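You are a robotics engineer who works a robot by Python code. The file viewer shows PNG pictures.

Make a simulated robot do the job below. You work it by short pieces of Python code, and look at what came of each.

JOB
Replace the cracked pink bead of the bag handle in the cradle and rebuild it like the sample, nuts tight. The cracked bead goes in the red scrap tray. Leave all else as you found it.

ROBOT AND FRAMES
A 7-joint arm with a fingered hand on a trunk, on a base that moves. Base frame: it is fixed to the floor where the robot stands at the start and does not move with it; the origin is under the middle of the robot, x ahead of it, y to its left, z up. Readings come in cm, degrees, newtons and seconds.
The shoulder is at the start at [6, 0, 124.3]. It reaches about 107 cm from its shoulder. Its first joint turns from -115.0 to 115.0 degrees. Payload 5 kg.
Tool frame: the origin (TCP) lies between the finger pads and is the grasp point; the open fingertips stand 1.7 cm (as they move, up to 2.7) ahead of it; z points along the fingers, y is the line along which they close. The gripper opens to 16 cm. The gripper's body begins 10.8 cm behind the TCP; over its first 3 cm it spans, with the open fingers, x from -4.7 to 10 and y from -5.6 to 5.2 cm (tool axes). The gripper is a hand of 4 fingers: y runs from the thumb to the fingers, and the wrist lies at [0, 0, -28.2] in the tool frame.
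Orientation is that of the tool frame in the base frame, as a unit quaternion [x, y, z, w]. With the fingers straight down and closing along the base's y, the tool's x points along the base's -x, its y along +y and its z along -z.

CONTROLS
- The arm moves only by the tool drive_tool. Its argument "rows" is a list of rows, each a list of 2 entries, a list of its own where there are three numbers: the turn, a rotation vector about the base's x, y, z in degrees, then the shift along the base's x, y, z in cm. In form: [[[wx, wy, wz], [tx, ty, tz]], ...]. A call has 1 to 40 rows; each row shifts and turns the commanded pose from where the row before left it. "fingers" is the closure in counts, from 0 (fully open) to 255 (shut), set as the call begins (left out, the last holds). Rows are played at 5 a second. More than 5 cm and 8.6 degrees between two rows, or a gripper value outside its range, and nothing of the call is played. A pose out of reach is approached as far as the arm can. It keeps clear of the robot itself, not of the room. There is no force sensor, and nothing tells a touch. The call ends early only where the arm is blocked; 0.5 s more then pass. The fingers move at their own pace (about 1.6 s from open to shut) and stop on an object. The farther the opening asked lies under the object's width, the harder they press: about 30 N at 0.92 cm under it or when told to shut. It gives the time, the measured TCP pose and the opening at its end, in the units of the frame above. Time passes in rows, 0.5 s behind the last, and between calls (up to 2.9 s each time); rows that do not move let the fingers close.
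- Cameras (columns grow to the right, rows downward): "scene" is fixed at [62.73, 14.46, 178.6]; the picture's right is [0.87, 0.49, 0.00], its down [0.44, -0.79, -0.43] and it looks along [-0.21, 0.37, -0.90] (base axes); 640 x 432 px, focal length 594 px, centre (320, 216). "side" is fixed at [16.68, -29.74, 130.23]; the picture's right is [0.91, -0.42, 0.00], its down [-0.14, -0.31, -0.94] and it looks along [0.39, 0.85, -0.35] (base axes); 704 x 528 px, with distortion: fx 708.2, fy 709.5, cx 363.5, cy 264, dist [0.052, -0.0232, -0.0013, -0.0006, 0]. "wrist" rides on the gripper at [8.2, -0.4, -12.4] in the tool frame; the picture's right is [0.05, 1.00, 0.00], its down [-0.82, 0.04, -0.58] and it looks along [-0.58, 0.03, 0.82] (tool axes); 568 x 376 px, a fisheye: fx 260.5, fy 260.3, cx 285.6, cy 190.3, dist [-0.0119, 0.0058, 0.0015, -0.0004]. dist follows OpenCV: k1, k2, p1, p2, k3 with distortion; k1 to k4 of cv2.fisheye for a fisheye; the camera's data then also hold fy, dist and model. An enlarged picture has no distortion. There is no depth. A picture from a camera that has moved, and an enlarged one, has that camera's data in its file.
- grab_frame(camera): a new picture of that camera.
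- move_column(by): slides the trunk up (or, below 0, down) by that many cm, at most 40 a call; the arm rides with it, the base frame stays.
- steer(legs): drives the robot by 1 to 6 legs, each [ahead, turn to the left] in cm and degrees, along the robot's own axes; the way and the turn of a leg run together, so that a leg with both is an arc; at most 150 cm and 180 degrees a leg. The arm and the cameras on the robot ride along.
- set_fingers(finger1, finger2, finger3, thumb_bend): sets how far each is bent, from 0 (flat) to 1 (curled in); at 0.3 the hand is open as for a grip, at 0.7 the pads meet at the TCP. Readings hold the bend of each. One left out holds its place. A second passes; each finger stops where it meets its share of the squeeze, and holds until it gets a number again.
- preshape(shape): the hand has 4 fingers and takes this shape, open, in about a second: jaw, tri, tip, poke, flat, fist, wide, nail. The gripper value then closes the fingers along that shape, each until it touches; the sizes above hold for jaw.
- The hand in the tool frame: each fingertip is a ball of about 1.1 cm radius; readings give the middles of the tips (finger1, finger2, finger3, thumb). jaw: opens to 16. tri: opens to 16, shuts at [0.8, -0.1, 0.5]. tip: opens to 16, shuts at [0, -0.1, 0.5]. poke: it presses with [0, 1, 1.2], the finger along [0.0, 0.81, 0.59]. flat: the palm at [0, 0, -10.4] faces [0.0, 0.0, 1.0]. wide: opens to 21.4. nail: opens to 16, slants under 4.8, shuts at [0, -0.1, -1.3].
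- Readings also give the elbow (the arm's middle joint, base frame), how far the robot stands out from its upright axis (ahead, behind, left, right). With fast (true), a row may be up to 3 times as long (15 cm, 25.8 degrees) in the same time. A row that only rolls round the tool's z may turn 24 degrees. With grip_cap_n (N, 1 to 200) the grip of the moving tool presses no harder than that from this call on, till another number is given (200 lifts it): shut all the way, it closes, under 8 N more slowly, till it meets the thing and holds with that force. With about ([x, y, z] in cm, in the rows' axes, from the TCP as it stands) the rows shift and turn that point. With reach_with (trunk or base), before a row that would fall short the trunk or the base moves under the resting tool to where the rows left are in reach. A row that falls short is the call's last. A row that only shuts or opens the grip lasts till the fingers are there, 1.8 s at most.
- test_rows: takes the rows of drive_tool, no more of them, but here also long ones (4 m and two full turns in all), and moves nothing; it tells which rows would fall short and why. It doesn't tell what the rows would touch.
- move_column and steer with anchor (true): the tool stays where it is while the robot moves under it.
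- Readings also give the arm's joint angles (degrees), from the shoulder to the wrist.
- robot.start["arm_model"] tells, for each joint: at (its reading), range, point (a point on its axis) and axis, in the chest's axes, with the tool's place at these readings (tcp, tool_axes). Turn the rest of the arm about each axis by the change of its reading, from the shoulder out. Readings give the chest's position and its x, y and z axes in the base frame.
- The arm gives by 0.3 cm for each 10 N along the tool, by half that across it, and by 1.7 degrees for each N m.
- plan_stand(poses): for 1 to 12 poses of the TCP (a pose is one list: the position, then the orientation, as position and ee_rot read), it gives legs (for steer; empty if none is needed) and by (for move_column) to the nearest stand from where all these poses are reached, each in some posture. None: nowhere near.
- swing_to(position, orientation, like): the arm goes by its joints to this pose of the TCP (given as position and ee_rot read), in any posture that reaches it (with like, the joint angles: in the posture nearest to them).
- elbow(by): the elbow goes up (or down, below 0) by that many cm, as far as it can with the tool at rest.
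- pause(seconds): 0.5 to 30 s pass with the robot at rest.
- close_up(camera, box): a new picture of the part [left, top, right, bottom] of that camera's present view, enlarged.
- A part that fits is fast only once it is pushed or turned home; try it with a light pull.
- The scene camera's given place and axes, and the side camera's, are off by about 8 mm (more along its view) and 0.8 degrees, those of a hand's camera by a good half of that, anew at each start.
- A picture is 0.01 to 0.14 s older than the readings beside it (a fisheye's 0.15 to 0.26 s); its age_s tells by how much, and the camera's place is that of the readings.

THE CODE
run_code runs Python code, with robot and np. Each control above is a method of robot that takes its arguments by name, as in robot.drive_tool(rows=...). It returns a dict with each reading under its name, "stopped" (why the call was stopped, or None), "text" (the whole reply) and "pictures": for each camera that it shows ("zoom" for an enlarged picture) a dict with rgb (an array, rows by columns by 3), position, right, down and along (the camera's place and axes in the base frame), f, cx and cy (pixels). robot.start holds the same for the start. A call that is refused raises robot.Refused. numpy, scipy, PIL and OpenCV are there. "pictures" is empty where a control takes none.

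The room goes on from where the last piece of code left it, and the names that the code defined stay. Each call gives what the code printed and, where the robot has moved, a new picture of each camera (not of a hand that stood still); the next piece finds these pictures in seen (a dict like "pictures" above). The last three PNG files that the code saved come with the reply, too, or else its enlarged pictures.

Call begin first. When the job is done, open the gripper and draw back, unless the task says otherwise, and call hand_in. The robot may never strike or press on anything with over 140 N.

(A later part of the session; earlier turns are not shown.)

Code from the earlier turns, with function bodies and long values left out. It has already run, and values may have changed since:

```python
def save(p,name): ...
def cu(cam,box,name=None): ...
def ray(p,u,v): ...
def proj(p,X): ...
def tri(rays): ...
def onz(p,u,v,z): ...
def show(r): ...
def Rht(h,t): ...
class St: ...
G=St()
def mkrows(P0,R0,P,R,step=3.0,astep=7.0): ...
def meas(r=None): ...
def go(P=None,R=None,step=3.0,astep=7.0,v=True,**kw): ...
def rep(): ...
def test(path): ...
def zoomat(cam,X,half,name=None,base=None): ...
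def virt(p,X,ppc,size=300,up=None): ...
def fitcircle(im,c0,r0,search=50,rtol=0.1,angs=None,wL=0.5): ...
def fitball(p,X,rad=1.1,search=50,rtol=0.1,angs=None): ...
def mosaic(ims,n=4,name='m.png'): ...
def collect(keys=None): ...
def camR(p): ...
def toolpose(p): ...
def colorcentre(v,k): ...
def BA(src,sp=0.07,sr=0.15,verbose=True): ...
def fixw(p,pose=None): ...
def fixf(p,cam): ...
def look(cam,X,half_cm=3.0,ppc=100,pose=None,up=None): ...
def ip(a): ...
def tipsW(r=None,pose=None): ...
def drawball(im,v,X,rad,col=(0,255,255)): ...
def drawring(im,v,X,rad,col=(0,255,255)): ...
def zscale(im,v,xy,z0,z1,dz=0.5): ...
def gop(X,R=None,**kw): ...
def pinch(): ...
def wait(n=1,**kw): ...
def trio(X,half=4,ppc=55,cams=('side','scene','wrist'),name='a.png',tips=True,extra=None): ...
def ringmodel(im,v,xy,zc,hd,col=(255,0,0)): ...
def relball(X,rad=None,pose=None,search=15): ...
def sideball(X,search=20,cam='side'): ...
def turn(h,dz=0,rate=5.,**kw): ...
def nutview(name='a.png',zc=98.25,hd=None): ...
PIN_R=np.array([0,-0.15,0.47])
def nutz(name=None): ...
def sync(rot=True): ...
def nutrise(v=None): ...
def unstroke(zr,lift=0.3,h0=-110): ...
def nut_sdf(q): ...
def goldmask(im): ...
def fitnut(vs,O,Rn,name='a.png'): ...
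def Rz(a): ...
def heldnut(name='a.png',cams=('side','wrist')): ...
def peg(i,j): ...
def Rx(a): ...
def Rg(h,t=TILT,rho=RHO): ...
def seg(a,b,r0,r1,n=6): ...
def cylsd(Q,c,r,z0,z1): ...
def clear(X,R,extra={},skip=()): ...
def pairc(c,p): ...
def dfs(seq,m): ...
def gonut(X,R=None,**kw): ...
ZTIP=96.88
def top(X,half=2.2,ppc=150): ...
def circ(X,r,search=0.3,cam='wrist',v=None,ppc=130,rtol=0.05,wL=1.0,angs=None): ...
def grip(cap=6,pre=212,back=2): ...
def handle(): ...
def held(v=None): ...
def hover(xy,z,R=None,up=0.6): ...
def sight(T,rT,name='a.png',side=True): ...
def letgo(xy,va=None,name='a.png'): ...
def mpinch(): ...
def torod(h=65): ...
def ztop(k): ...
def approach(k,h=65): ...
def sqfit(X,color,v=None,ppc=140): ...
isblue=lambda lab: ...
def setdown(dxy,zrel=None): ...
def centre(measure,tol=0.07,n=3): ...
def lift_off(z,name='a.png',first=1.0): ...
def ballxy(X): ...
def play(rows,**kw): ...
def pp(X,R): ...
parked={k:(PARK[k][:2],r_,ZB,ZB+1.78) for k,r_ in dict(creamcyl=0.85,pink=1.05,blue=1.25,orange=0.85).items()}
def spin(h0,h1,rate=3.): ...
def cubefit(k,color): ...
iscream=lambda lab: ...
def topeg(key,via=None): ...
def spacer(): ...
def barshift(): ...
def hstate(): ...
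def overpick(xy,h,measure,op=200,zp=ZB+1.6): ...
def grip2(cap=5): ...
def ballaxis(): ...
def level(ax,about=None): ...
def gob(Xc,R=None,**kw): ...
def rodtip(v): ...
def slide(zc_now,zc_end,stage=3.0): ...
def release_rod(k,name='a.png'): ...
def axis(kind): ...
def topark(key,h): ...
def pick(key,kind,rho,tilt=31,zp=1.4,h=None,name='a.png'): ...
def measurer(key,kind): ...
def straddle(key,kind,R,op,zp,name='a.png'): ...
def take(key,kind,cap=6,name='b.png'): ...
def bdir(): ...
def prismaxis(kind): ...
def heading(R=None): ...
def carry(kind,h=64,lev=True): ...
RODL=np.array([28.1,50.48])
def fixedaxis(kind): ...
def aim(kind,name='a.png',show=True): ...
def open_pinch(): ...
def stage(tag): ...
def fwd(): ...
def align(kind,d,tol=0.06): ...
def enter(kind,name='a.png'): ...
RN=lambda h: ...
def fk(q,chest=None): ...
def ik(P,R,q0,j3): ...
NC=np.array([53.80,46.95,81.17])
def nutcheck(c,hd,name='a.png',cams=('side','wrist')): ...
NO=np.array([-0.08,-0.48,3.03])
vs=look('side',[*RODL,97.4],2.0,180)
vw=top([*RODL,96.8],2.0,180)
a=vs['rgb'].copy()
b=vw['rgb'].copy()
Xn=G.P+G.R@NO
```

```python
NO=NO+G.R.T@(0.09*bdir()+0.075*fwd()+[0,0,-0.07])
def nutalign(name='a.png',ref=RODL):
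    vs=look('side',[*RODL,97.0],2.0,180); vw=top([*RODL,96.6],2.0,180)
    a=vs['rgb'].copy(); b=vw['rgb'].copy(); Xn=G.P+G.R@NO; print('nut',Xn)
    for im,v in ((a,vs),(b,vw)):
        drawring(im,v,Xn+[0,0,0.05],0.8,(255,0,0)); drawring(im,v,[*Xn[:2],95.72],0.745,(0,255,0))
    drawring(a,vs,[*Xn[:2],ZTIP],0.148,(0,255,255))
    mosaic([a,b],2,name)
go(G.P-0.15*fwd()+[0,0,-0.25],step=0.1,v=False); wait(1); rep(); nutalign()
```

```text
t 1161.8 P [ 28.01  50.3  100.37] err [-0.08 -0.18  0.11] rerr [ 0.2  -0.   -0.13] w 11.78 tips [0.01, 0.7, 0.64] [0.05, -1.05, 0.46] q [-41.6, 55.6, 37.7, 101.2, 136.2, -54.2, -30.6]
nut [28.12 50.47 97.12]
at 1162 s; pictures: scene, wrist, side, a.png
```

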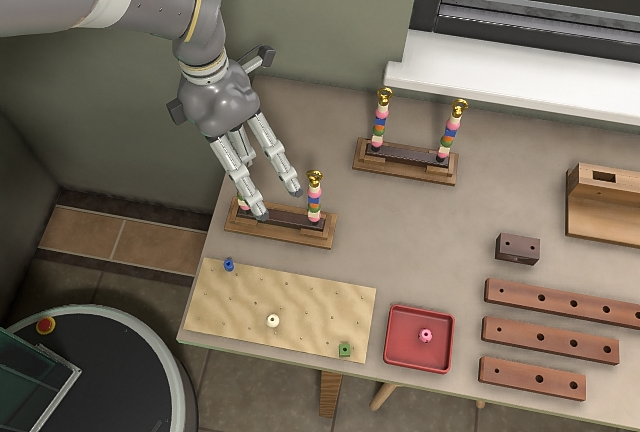

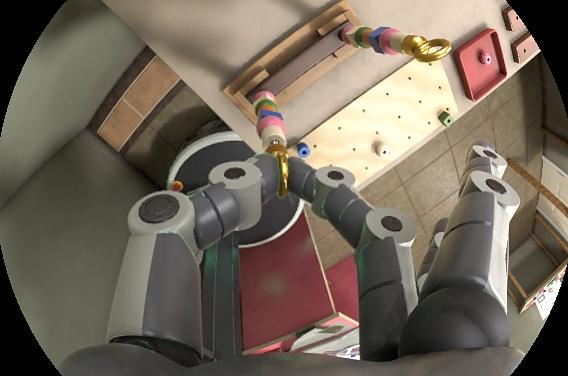

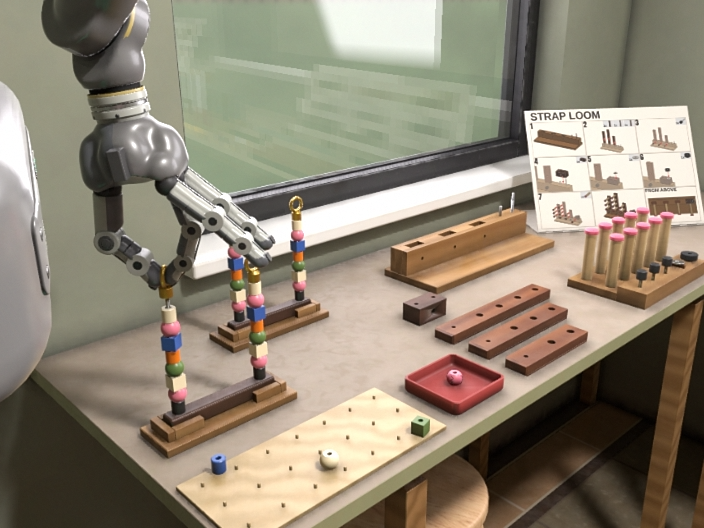

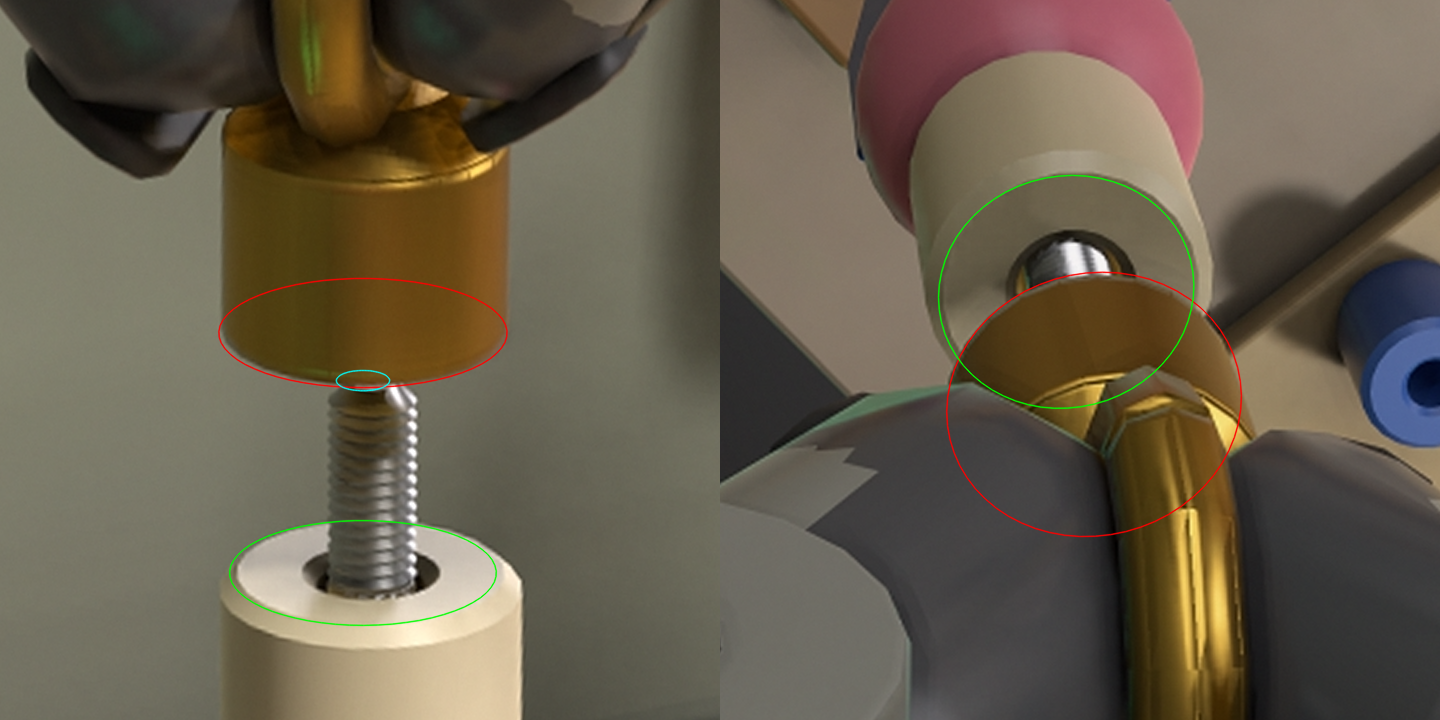

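```python
go(G.P+0.04*bdir()+0.05*fwd()+[0,0,-0.1],v=False)
go(G.P+[0,0,-0.6],step=0.08,v=False); wait(1); rep(); nutalign(); print(hstate(),nutrise()[0])
```

```text
t 1164.5 P [28.12 50.35 99.53] err [-0.03 -0.16 -0.03] rerr [ 0.2  -0.   -0.13] w 11.78 tips [0.01, 0.7, 0.64] [0.05, -1.05, 0.46] q [-41.8, 56.4, 37.3, 100.8, 135.6, -53.8, -30.5]
nut [28.17 50.5  96.42]
(array([ 0.02, -0.  ,  0.58]), array([0.07, 0.  , 0.98])) 100.43264690473836
at 1165 s; pictures: scene, wrist, side, a.png
```

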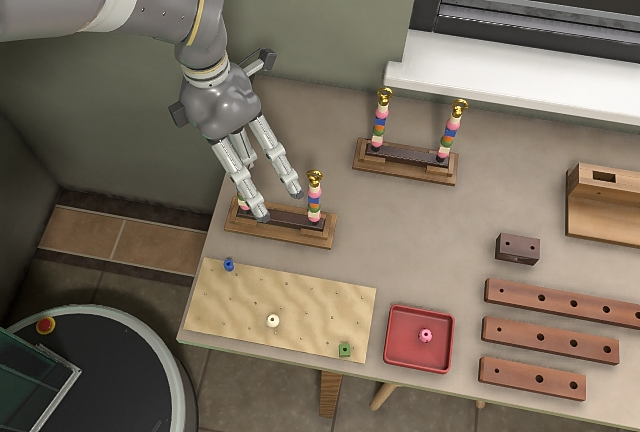

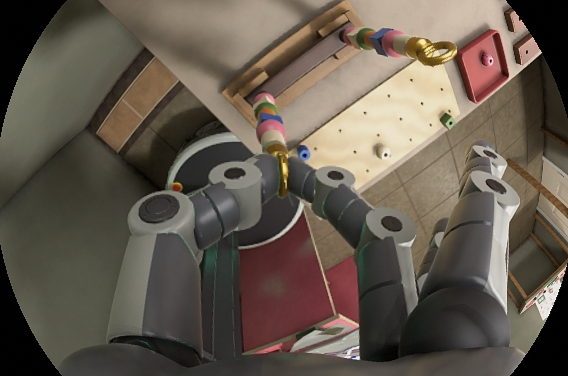

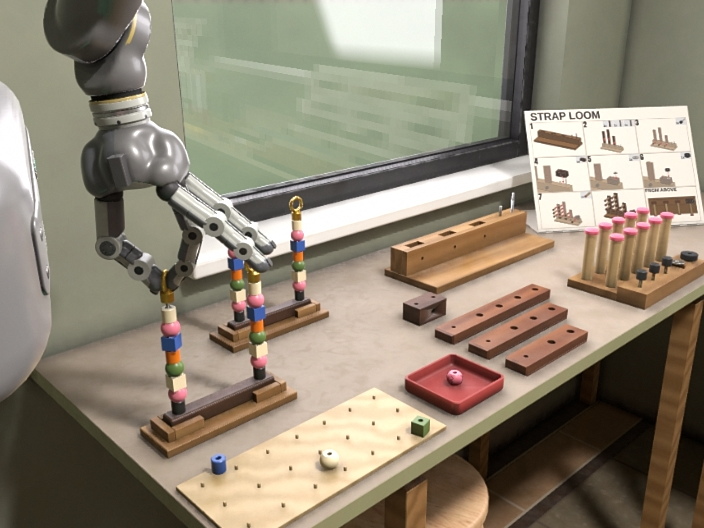

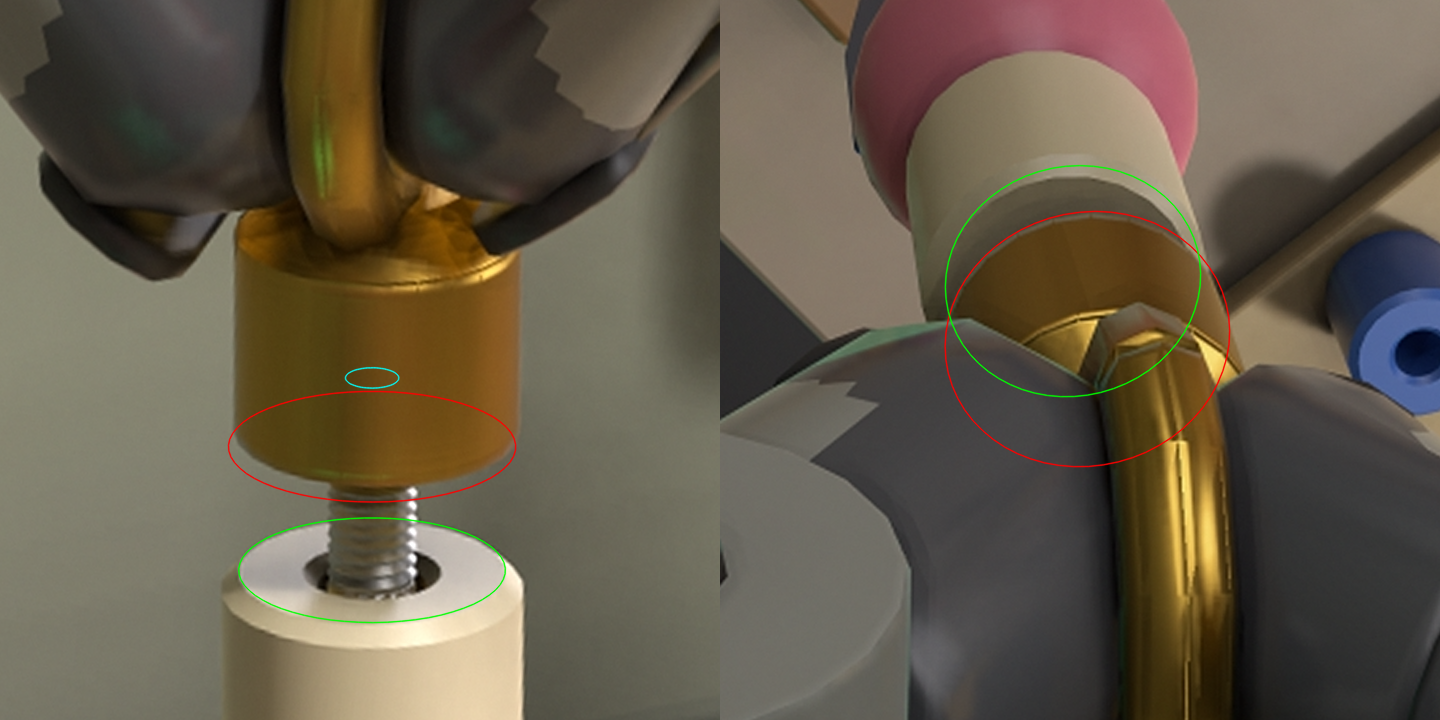

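```python
for i in range(4):
    go(G.P+[0,0,-0.17],step=0.06,v=False); wait(1)
    print('cmd nut',round((G.P+G.R@NO)[2],2),'ring top',round(nutrise()[0],3),'err',meas()[0]-G.P,hstate())
nutalign()
```

```text
cmd nut 96.25 ring top 100.251 err [-0.04 -0.06 -0.09] (array([0.02, 0.  , 0.59]), array([0.09, 0.  , 0.98]))
cmd nut 96.08 ring top 100.021 err [-0.04 -0.07 -0.04] (array([ 0.03, -0.  ,  0.59]), array([0.09, 0.  , 0.98]))
cmd nut 95.91 ring top 99.857 err [-0.18  0.02  0.04] (array([0.03, 0.  , 0.58]), array([0.07, 0.01, 0.98]))
cmd nut 95.74 ring top 99.848 err [-0.17  0.01  0.2 ] (array([ 0.03, -0.  ,  0.59]), array([0.07, 0.01, 0.98]))
nut [28.17 50.5  95.74]
at 1170 s; pictures: scene, wrist, side, a.png
```

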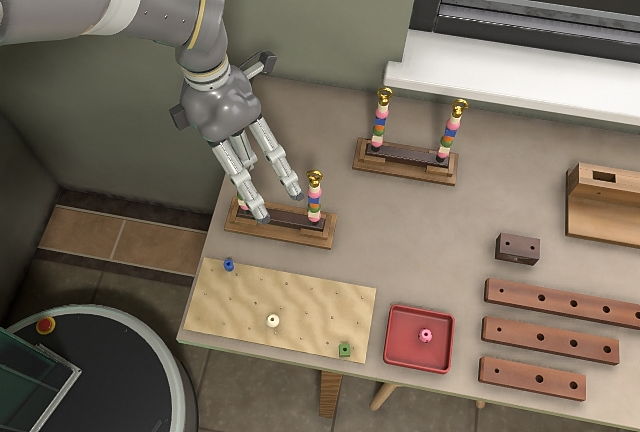

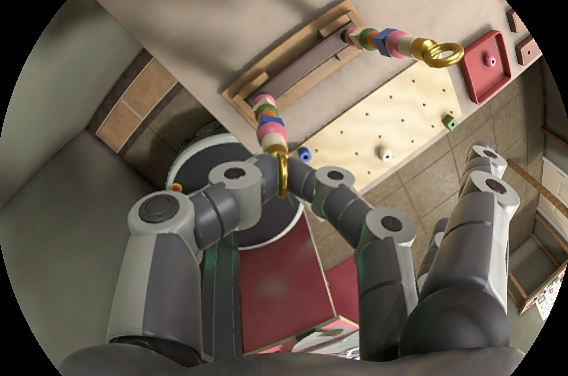

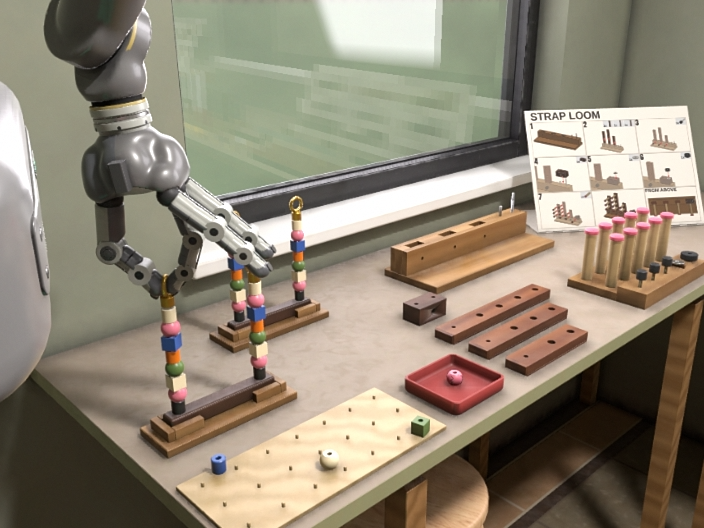

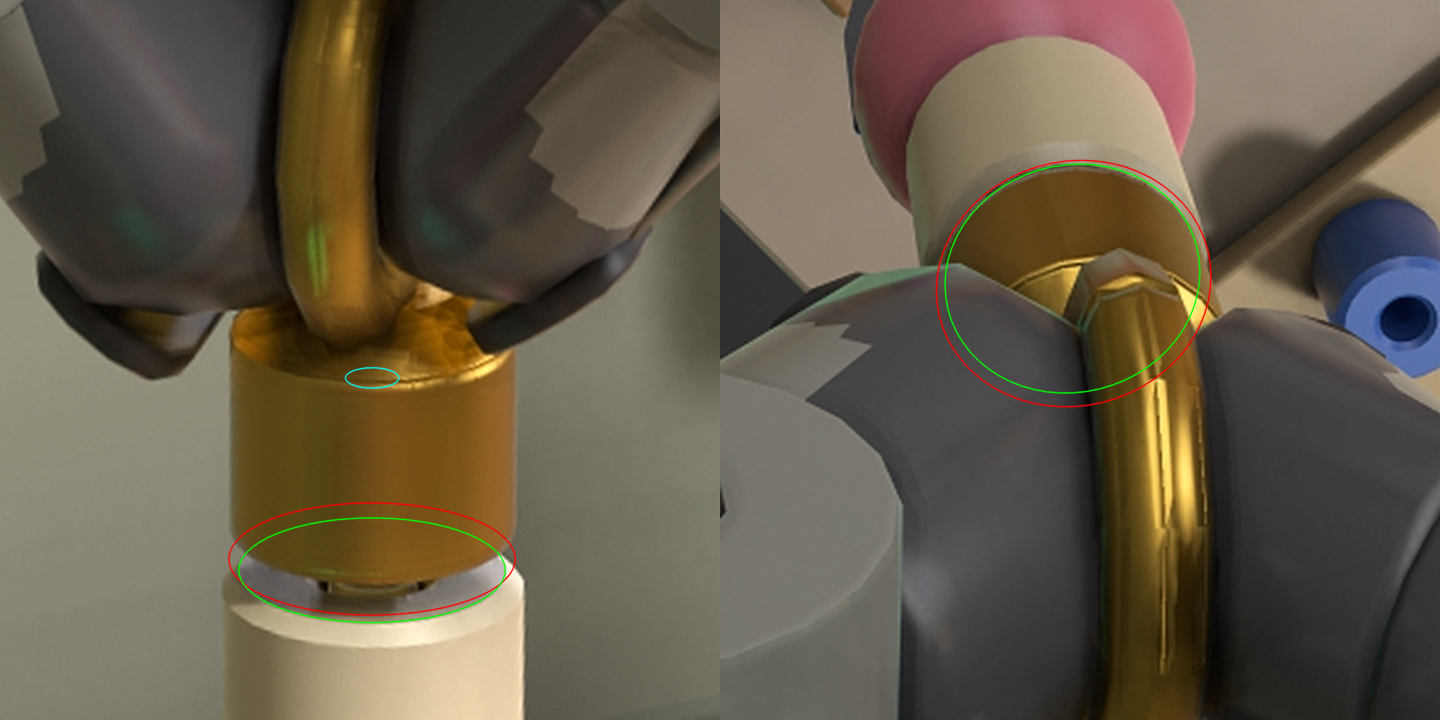

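```python
PIN=NO+G.R.T@np.array([0,0,2.59]); print(PIN)
go(G.P+[0,0,0.05],v=False)
X=pinch(); R0=G.R.copy()
test([pp(X,Rz(-a)@R0) for a in (30,60,90,120,150,178)])
h=68
for h1 in (25,-20,-65,-110):
    spin(h,h1,rate=4.5); h=h1
    print(h,'ring top',round(nutrise()[0],3),'err',meas()[0]-G.P,hstate(),G.r['fingertips'][1],G.r['fingertips'][3])
nutalign()
```

```text
[-0.   -0.05  0.55]
every row is in reach
fingertips at the last pose, as now bent (base frame): [[16.3, 51.6, 101.4], [27.4, 50.7, 98.4], [18.3, 57.2, 101.4], [29.0, 50.1, 98.3]]
25 ring top 99.751 err [-0.01 -0.2   0.14] (array([ 0.06, -0.02,  0.58]), array([0.09, 0.01, 0.98])) [0.01, 0.7, 0.64] [-0.03, -1.01, 0.38]
-20 ring top 96.204 err [-0.03 -0.18  0.13] (array([ 0.07, -0.03,  0.62]), array([0.07, 0.01, 0.98])) [0.01, 0.7, 0.64] [-0.03, -1.01, 0.38]
-65 ring top 99.838 err [-0.09 -0.09  0.  ] (array([ 0.04, -0.03,  0.61]), array([0.05, 0.  , 0.98])) [0.01, 0.7, 0.64] [-0.03, -1.01, 0.38]
-110 ring top 99.819 err [-0.23 -0.01  0.07] (array([ 0.01, -0.01,  0.62]), array([0.03, 0.  , 0.98])) [0.01, 0.7, 0.64] [-0.03, -1.01, 0.38]
nut [28.17 50.5  95.79]
at 1180 s; pictures: scene, wrist, side, a.png
```

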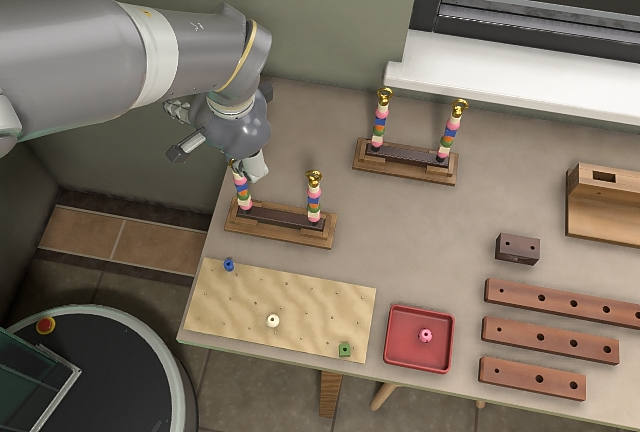

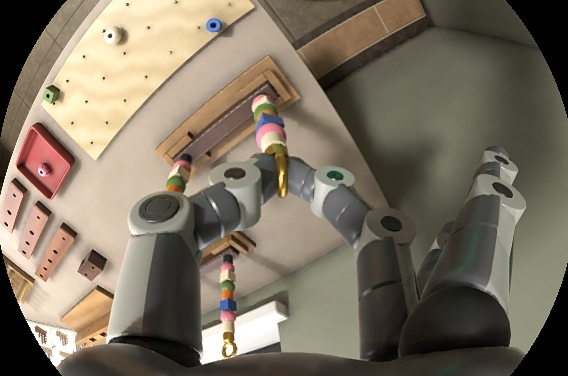

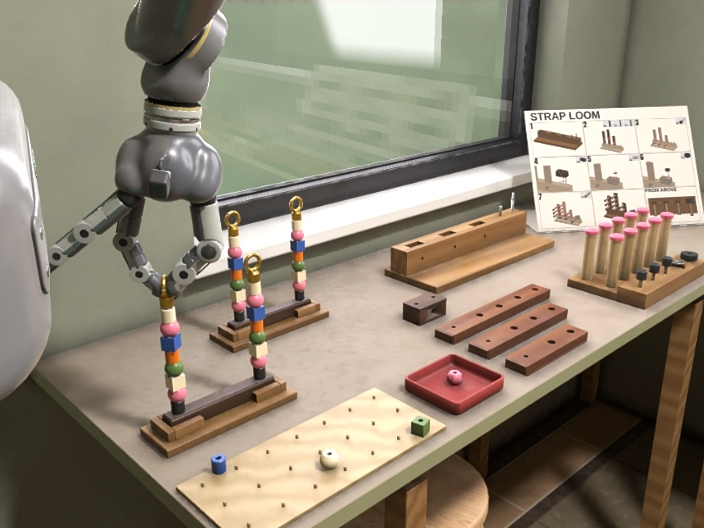

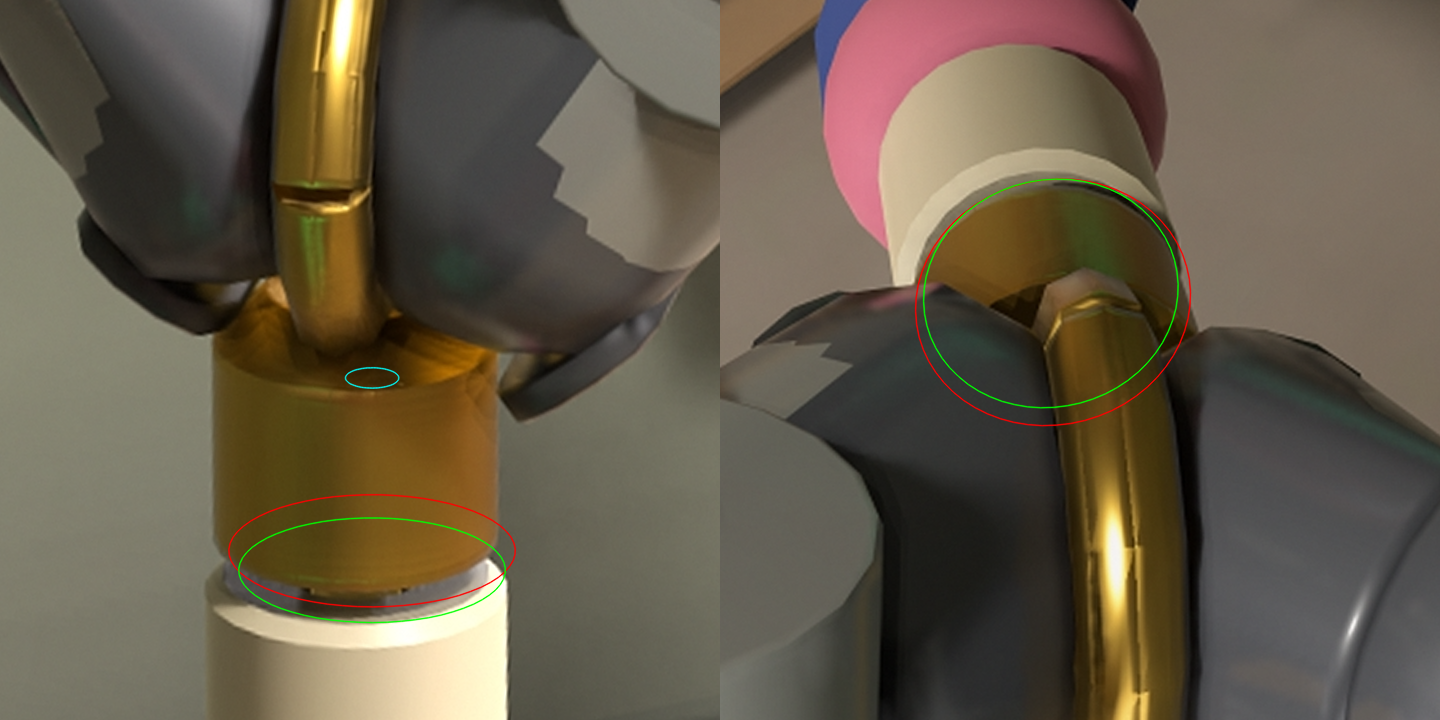

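```python
RC=np.array([28.17,50.49]); G.tight=178
go(G.P+[0,0,0.08],v=False)
wait(2,fingers=185); zt=nutrise()[0]; print('released',zt)
PIN=PIN_R
gop([*RC,zt-1.3],Rht(-110,0),astep=3,v=False); G.h=-110
def back(zt,h=73):
    turn(h,rate=8.5); sync(); gop([*RC,zt-1.3],Rht(G.h,0),v=False); wait(1,fingers=215)
back(zt,71)
nutcheck(np.r_[RC,zt-1.3],70)
```

```text
released 99.81875887538862
t 1187.4 P [28.32 50.43 98.99] err [ 0.01 -0.01  0.  ] rerr [-0.12 -0.23  0.04] w 4.49 tips [-0.01, 3.17, 0.58] [0.09, -3.52, 0.37] q [-19.3, 79.9, 68.1, 100.5, 119.0, -79.1, -22.1]
at 1189 s; pictures: scene, wrist, side, a.png
```

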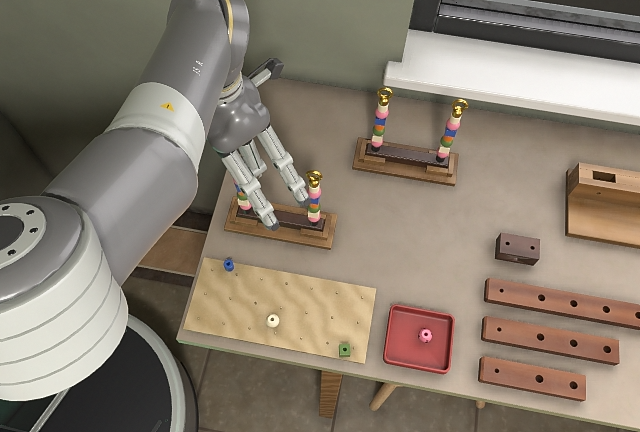

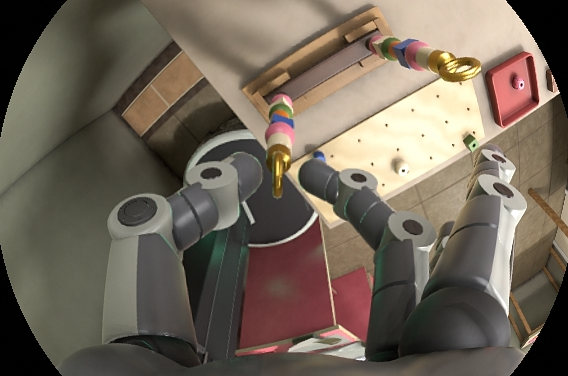

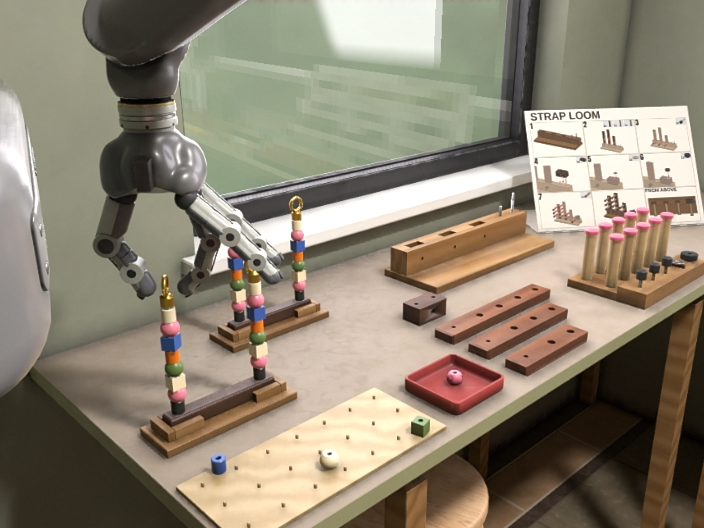

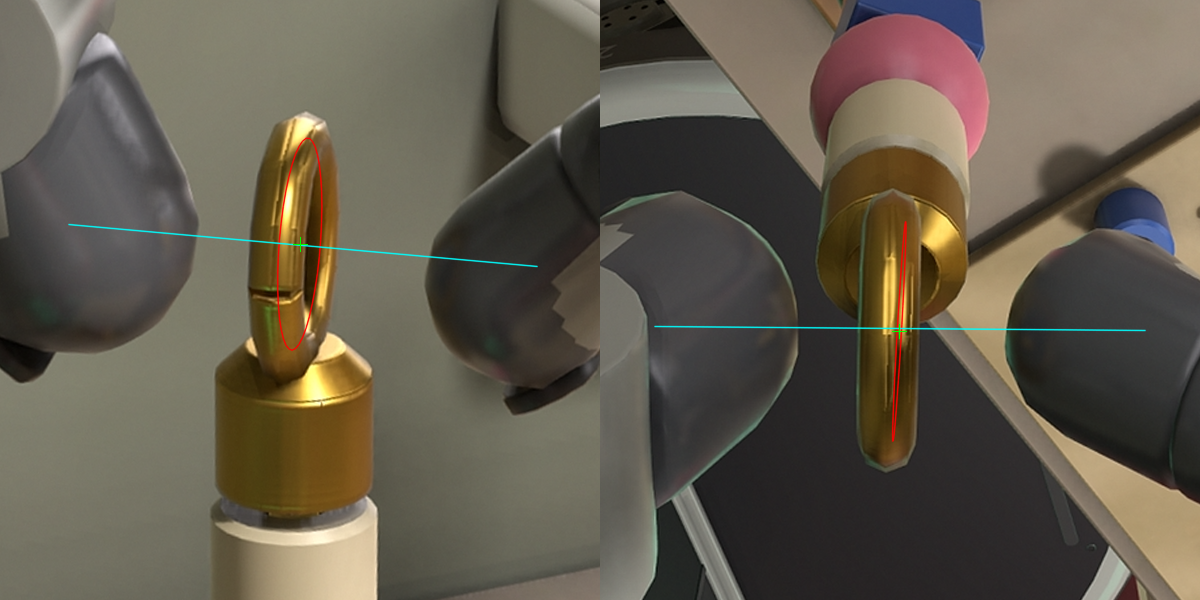

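```python
RC=np.array([28.11,50.51])
def gapview():
    return look('side',[*RODL,95.6],2.6,80)['rgb']
def stroke(zt,cap=12,h1=-112):
    gop([*RC,zt-1.3],Rht(G.h,0),v=False)
    wait(1,fingers=228); wait(3,fingers=255,grip_cap_n=cap); h0=G.h
    turn(h1,rate=6,dz=-0.04); G.tight+=h0-h1
    im0=look('side',[*RODL,97.6],2.6,80)['rgb']
    wait(2,fingers=185); z=nutrise()[0]; print('turned',G.tight,'ring top',round(z,3),hstate())
    im=np.vstack([im0,gapview()]); back(z,72); return z,im
ims=[]
for i in range(2):
    zt,im=stroke(zt); ims.append(im)
mosaic(ims,len(ims),'b.png'); nutcheck(np.r_[RC,zt-1.3],72)
```

```text
t 1198.9 P [28.07 50.52 98.99] err [ 0.1  -0.05  0.04] rerr [ 0.09  0.06 -0.17] w 0.0 tips [-0.03, 0.83, 0.56] [-0.04, -1.22, 0.42] q [-39.5, 56.1, 35.1, 100.7, 143.6, -45.8, 135.9]
turned 361 ring top 99.761 (array([ 0.05, -0.04,  0.6 ]), array([ 0.07, -0.03,  0.98]))
t 1205.4 P [28.08 50.42 98.99] err [-0.17 -0.04  0.04] rerr [ 0.16 -0.03  0.02] w 4.32 tips [-0.03, 3.32, 0.76] [-0.07, -3.4, 0.47] q [-19.1, 80.8, 68.9, 100.7, 118.3, -80.1, -22.3]
t 1217.1 P [28.06 50.61 98.88] err [ 0.09  0.04 -0.01] rerr [ 0.22  0.29 -0.33] w 0.0 tips [0.01, 0.9, 0.55] [-0.02, -1.16, 0.38] q [-39.0, 56.2, 35.7, 100.6, 143.3, -46.2, 136.4]
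turned 545 ring top 99.742 (array([ 0.06, -0.03,  0.61]), array([0.06, 0.  , 0.98]))
t 1223.7 P [28.37 50.51 98.95] err [0.12 0.05 0.06] rerr [ 0.03  0.16 -0.14] w 4.31 tips [0.03, 3.2, 0.59] [0.02, -3.5, 0.39] q [-18.8, 81.3, 69.1, 100.4, 118.2, -80.4, -22.4]
at 1225 s; pictures: scene, wrist, side, b.png, a.png
```

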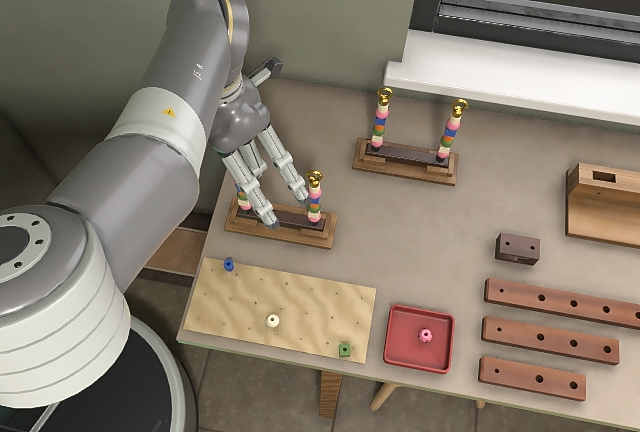

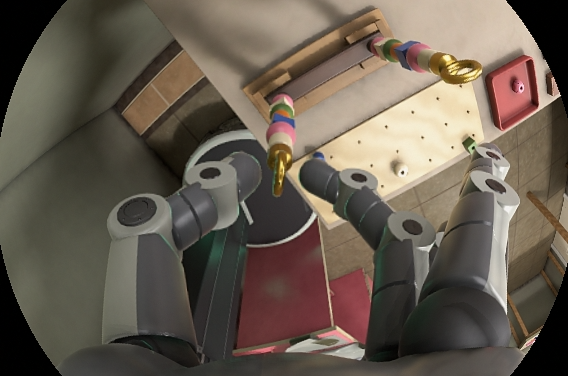

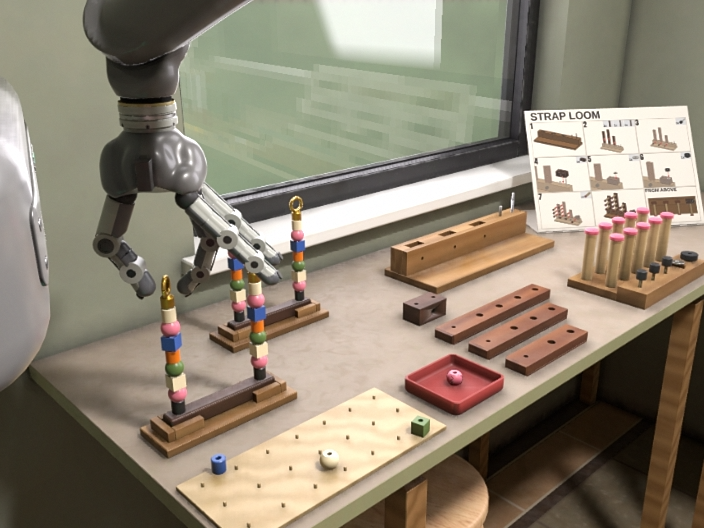

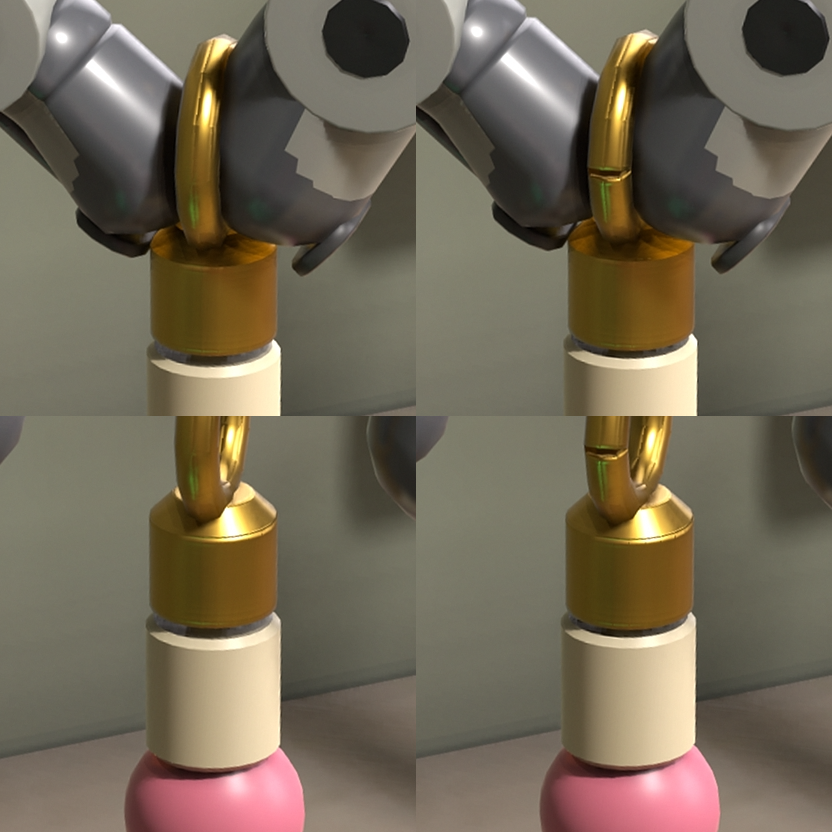

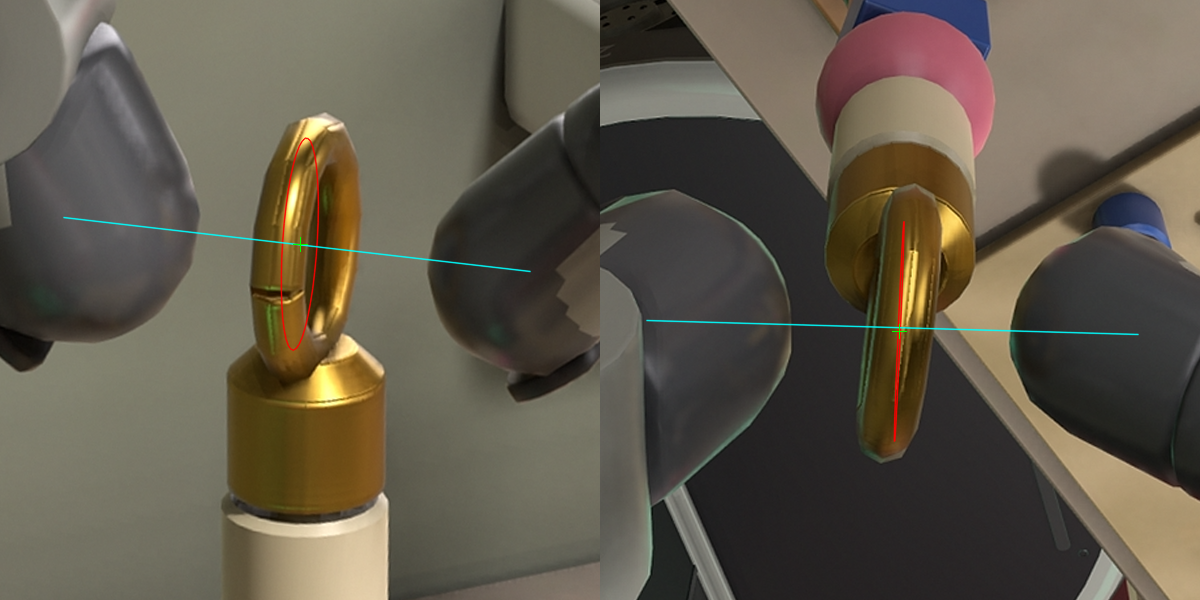

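```python
RC=np.array([28.13,50.50]); ims=[]
for i in range(2):
    zt,im=stroke(zt); ims.append(im)
mosaic(ims,len(ims),'b.png'); nutcheck(np.r_[RC,zt-1.3],72)
```

```text
t 1235.3 P [27.96 50.61 98.92] err [-0.03  0.05  0.05] rerr [ 0.09  0.48 -0.33] w 0.0 tips [0.04, 0.76, 0.64] [-0.02, -1.17, 0.4] q [-38.9, 56.3, 35.7, 100.6, 143.6, -46.2, 136.1]
turned 729 ring top 99.694 (array([ 0.07, -0.03,  0.59]), array([ 0.09, -0.01,  0.98]))
t 1242.1 P [28.18 50.46 98.95] err [-0.09  0.01  0.08] rerr [-0.19 -0.13 -0.39] w 4.06 tips [-0.04, 3.19, 0.76] [-0.05, -3.36, 0.45] q [-19.0, 80.7, 68.9, 100.4, 118.7, -80.3, -22.1]
t 1254.0 P [27.96 50.54 98.82] err [-0.03 -0.02 -0.  ] rerr [ 0.09  0.48 -1.  ] w 0.0 tips [0.0, 0.71, 0.57] [-0.02, -1.22, 0.42] q [-38.4, 56.7, 36.5, 100.4, 142.9, -47.0, 137.3]
turned 913 ring top 99.665 (array([ 0.06, -0.02,  0.58]), array([0.05, 0.01, 0.98]))
t 1260.4 P [28.17 50.43 98.98] err [-0.1  -0.02  0.16] rerr [-0.07  0.09 -0.55] w 4.28 tips [-0.02, 3.09, 0.7] [-0.03, -3.49, 0.43] q [-19.0, 80.8, 69.3, 100.4, 119.0, -80.7, -21.9]
at 1262 s; pictures: scene, wrist, side, b.png, a.png
```

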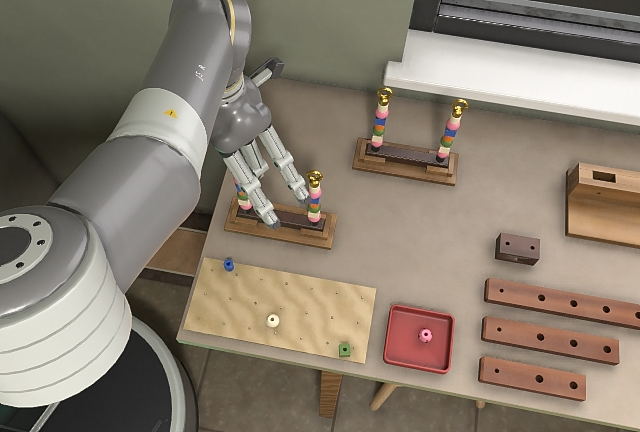

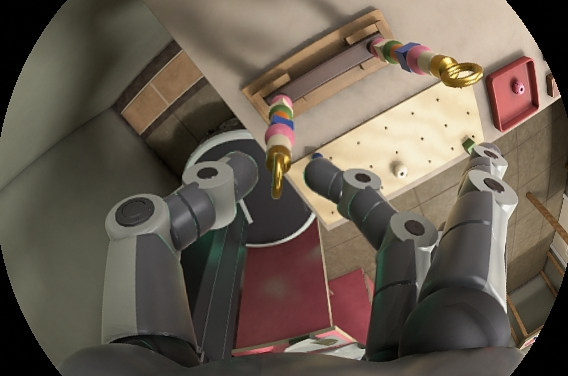

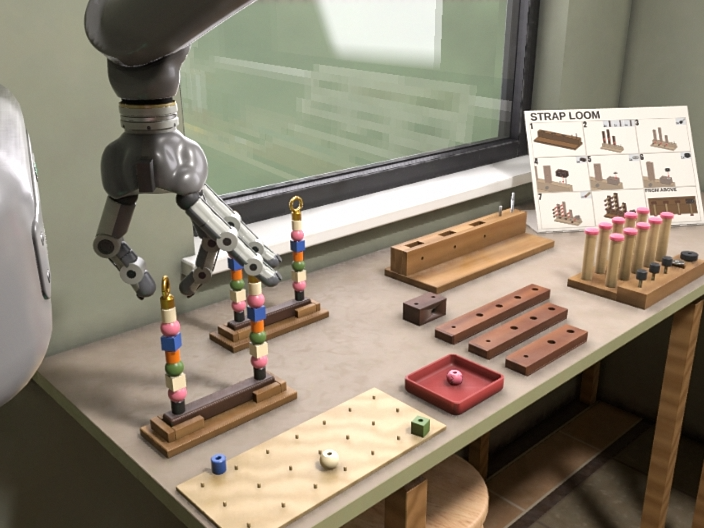

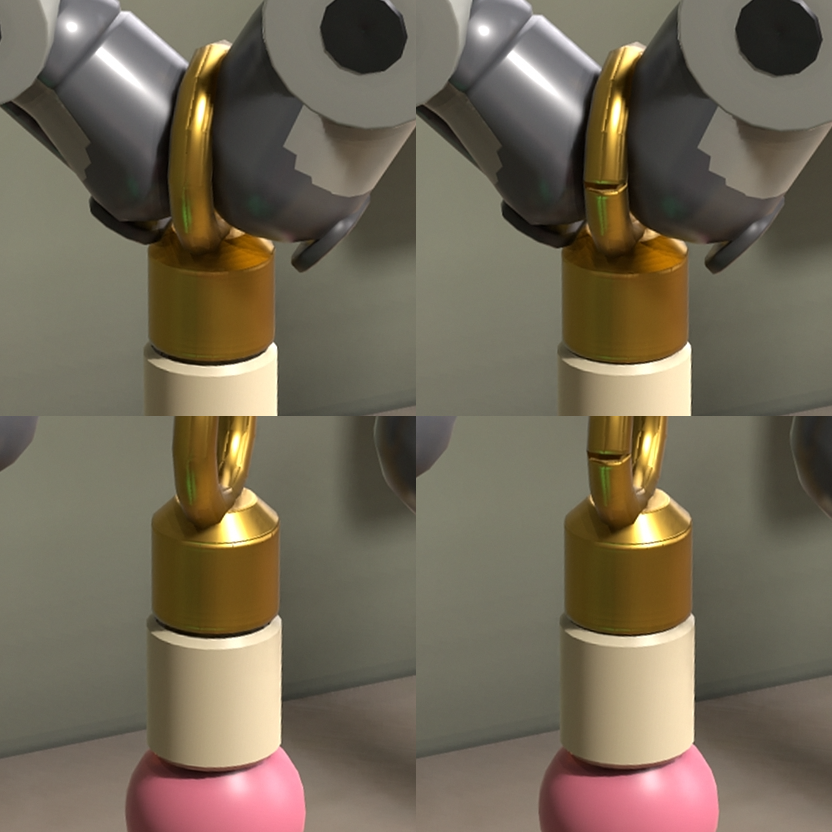

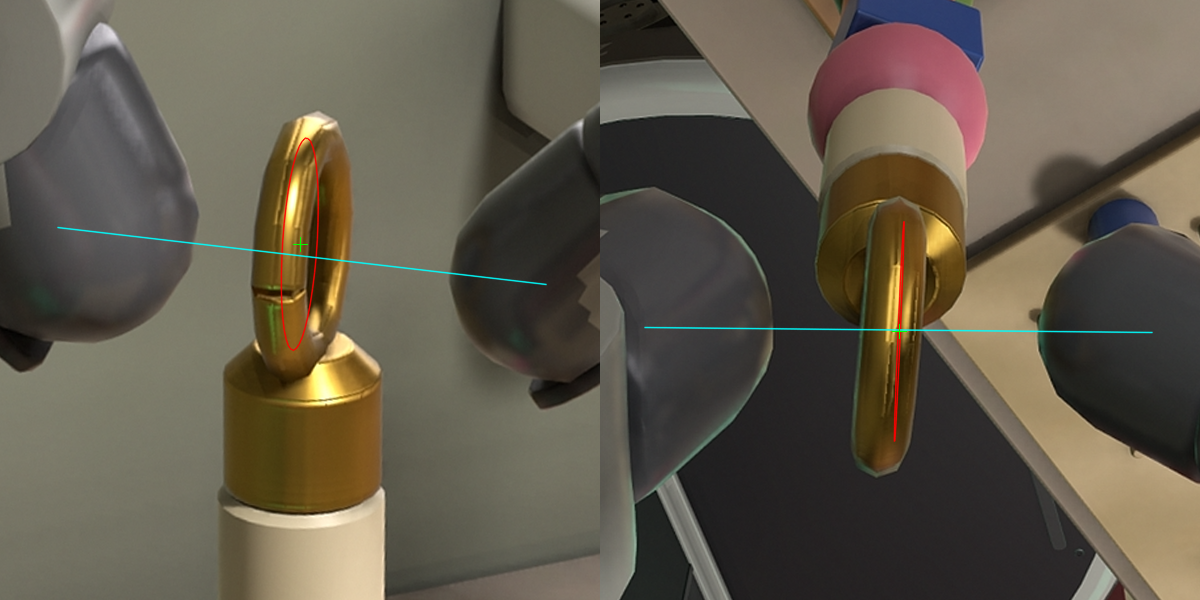

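```python
def snap():
    a=top(pinch()-[0,0,0.8],2.6,70)['rgb']; b=look('side',[*RODL,92.5],5.2,35)['rgb']
    return np.vstack([a,b])
gop([*RC,zt-1.33],Rht(G.h,0),v=False)
wait(1,fingers=228); wait(3,fingers=255,grip_cap_n=16); ims=[snap()]
for h1 in (26,-20,-66,-112):
    h0=G.h; turn(h1,rate=5,dz=-0.01); G.tight+=h0-h1; ims.append(snap()); print(hstate())
mosaic(ims,5,'b.png')
```

```text
t 1268.0 P [28.28 50.28 98.87] err [ 0.08 -0.09  0.08] rerr [-0.53 -0.24 -0.12] w 0.01 tips [-0.06, 0.65, 0.5] [-0.02, -1.18, 0.39] q [-22.4, 74.2, 62.3, 100.3, 122.5, -72.2, 19.7]
(array([ 0.05, -0.03,  0.6 ]), array([0.04, 0.01, 0.98]))
t 1270.5 P [28.25 50.36 98.79] err [0.17 0.   0.01] rerr [-0.43  0.19 -0.28] w 0.04 tips [-0.06, 0.65, 0.5] [0.0, -1.32, 0.4] q [-26.0, 68.0, 55.2, 100.5, 127.1, -63.5, 60.4]
(array([ 0.06, -0.02,  0.58]), array([0.05, 0.03, 0.98]))
t 1272.8 P [28.06 50.44 98.78] err [0.07 0.   0.01] rerr [-0.26  0.44 -0.08] w 0.01 tips [-0.06, 0.65, 0.5] [0.02, -1.19, 0.45] q [-31.0, 62.6, 47.3, 100.4, 133.2, -55.5, 99.8]
(array([ 0.05, -0.02,  0.58]), array([0.05, 0.03, 0.98]))
t 1275.4 P [27.98 50.47 98.81] err [-0.01 -0.09  0.05] rerr [ 0.19  0.54 -0.27] w 0.01 tips [-0.06, 0.65, 0.5] [0.02, -1.19, 0.45] q [-38.3, 56.8, 36.5, 100.5, 142.7, -46.6, 136.6]
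(array([ 0.06, -0.02,  0.59]), array([0.09, 0.  , 0.98]))
at 1275 s; pictures: scene, wrist, side, b.png
```

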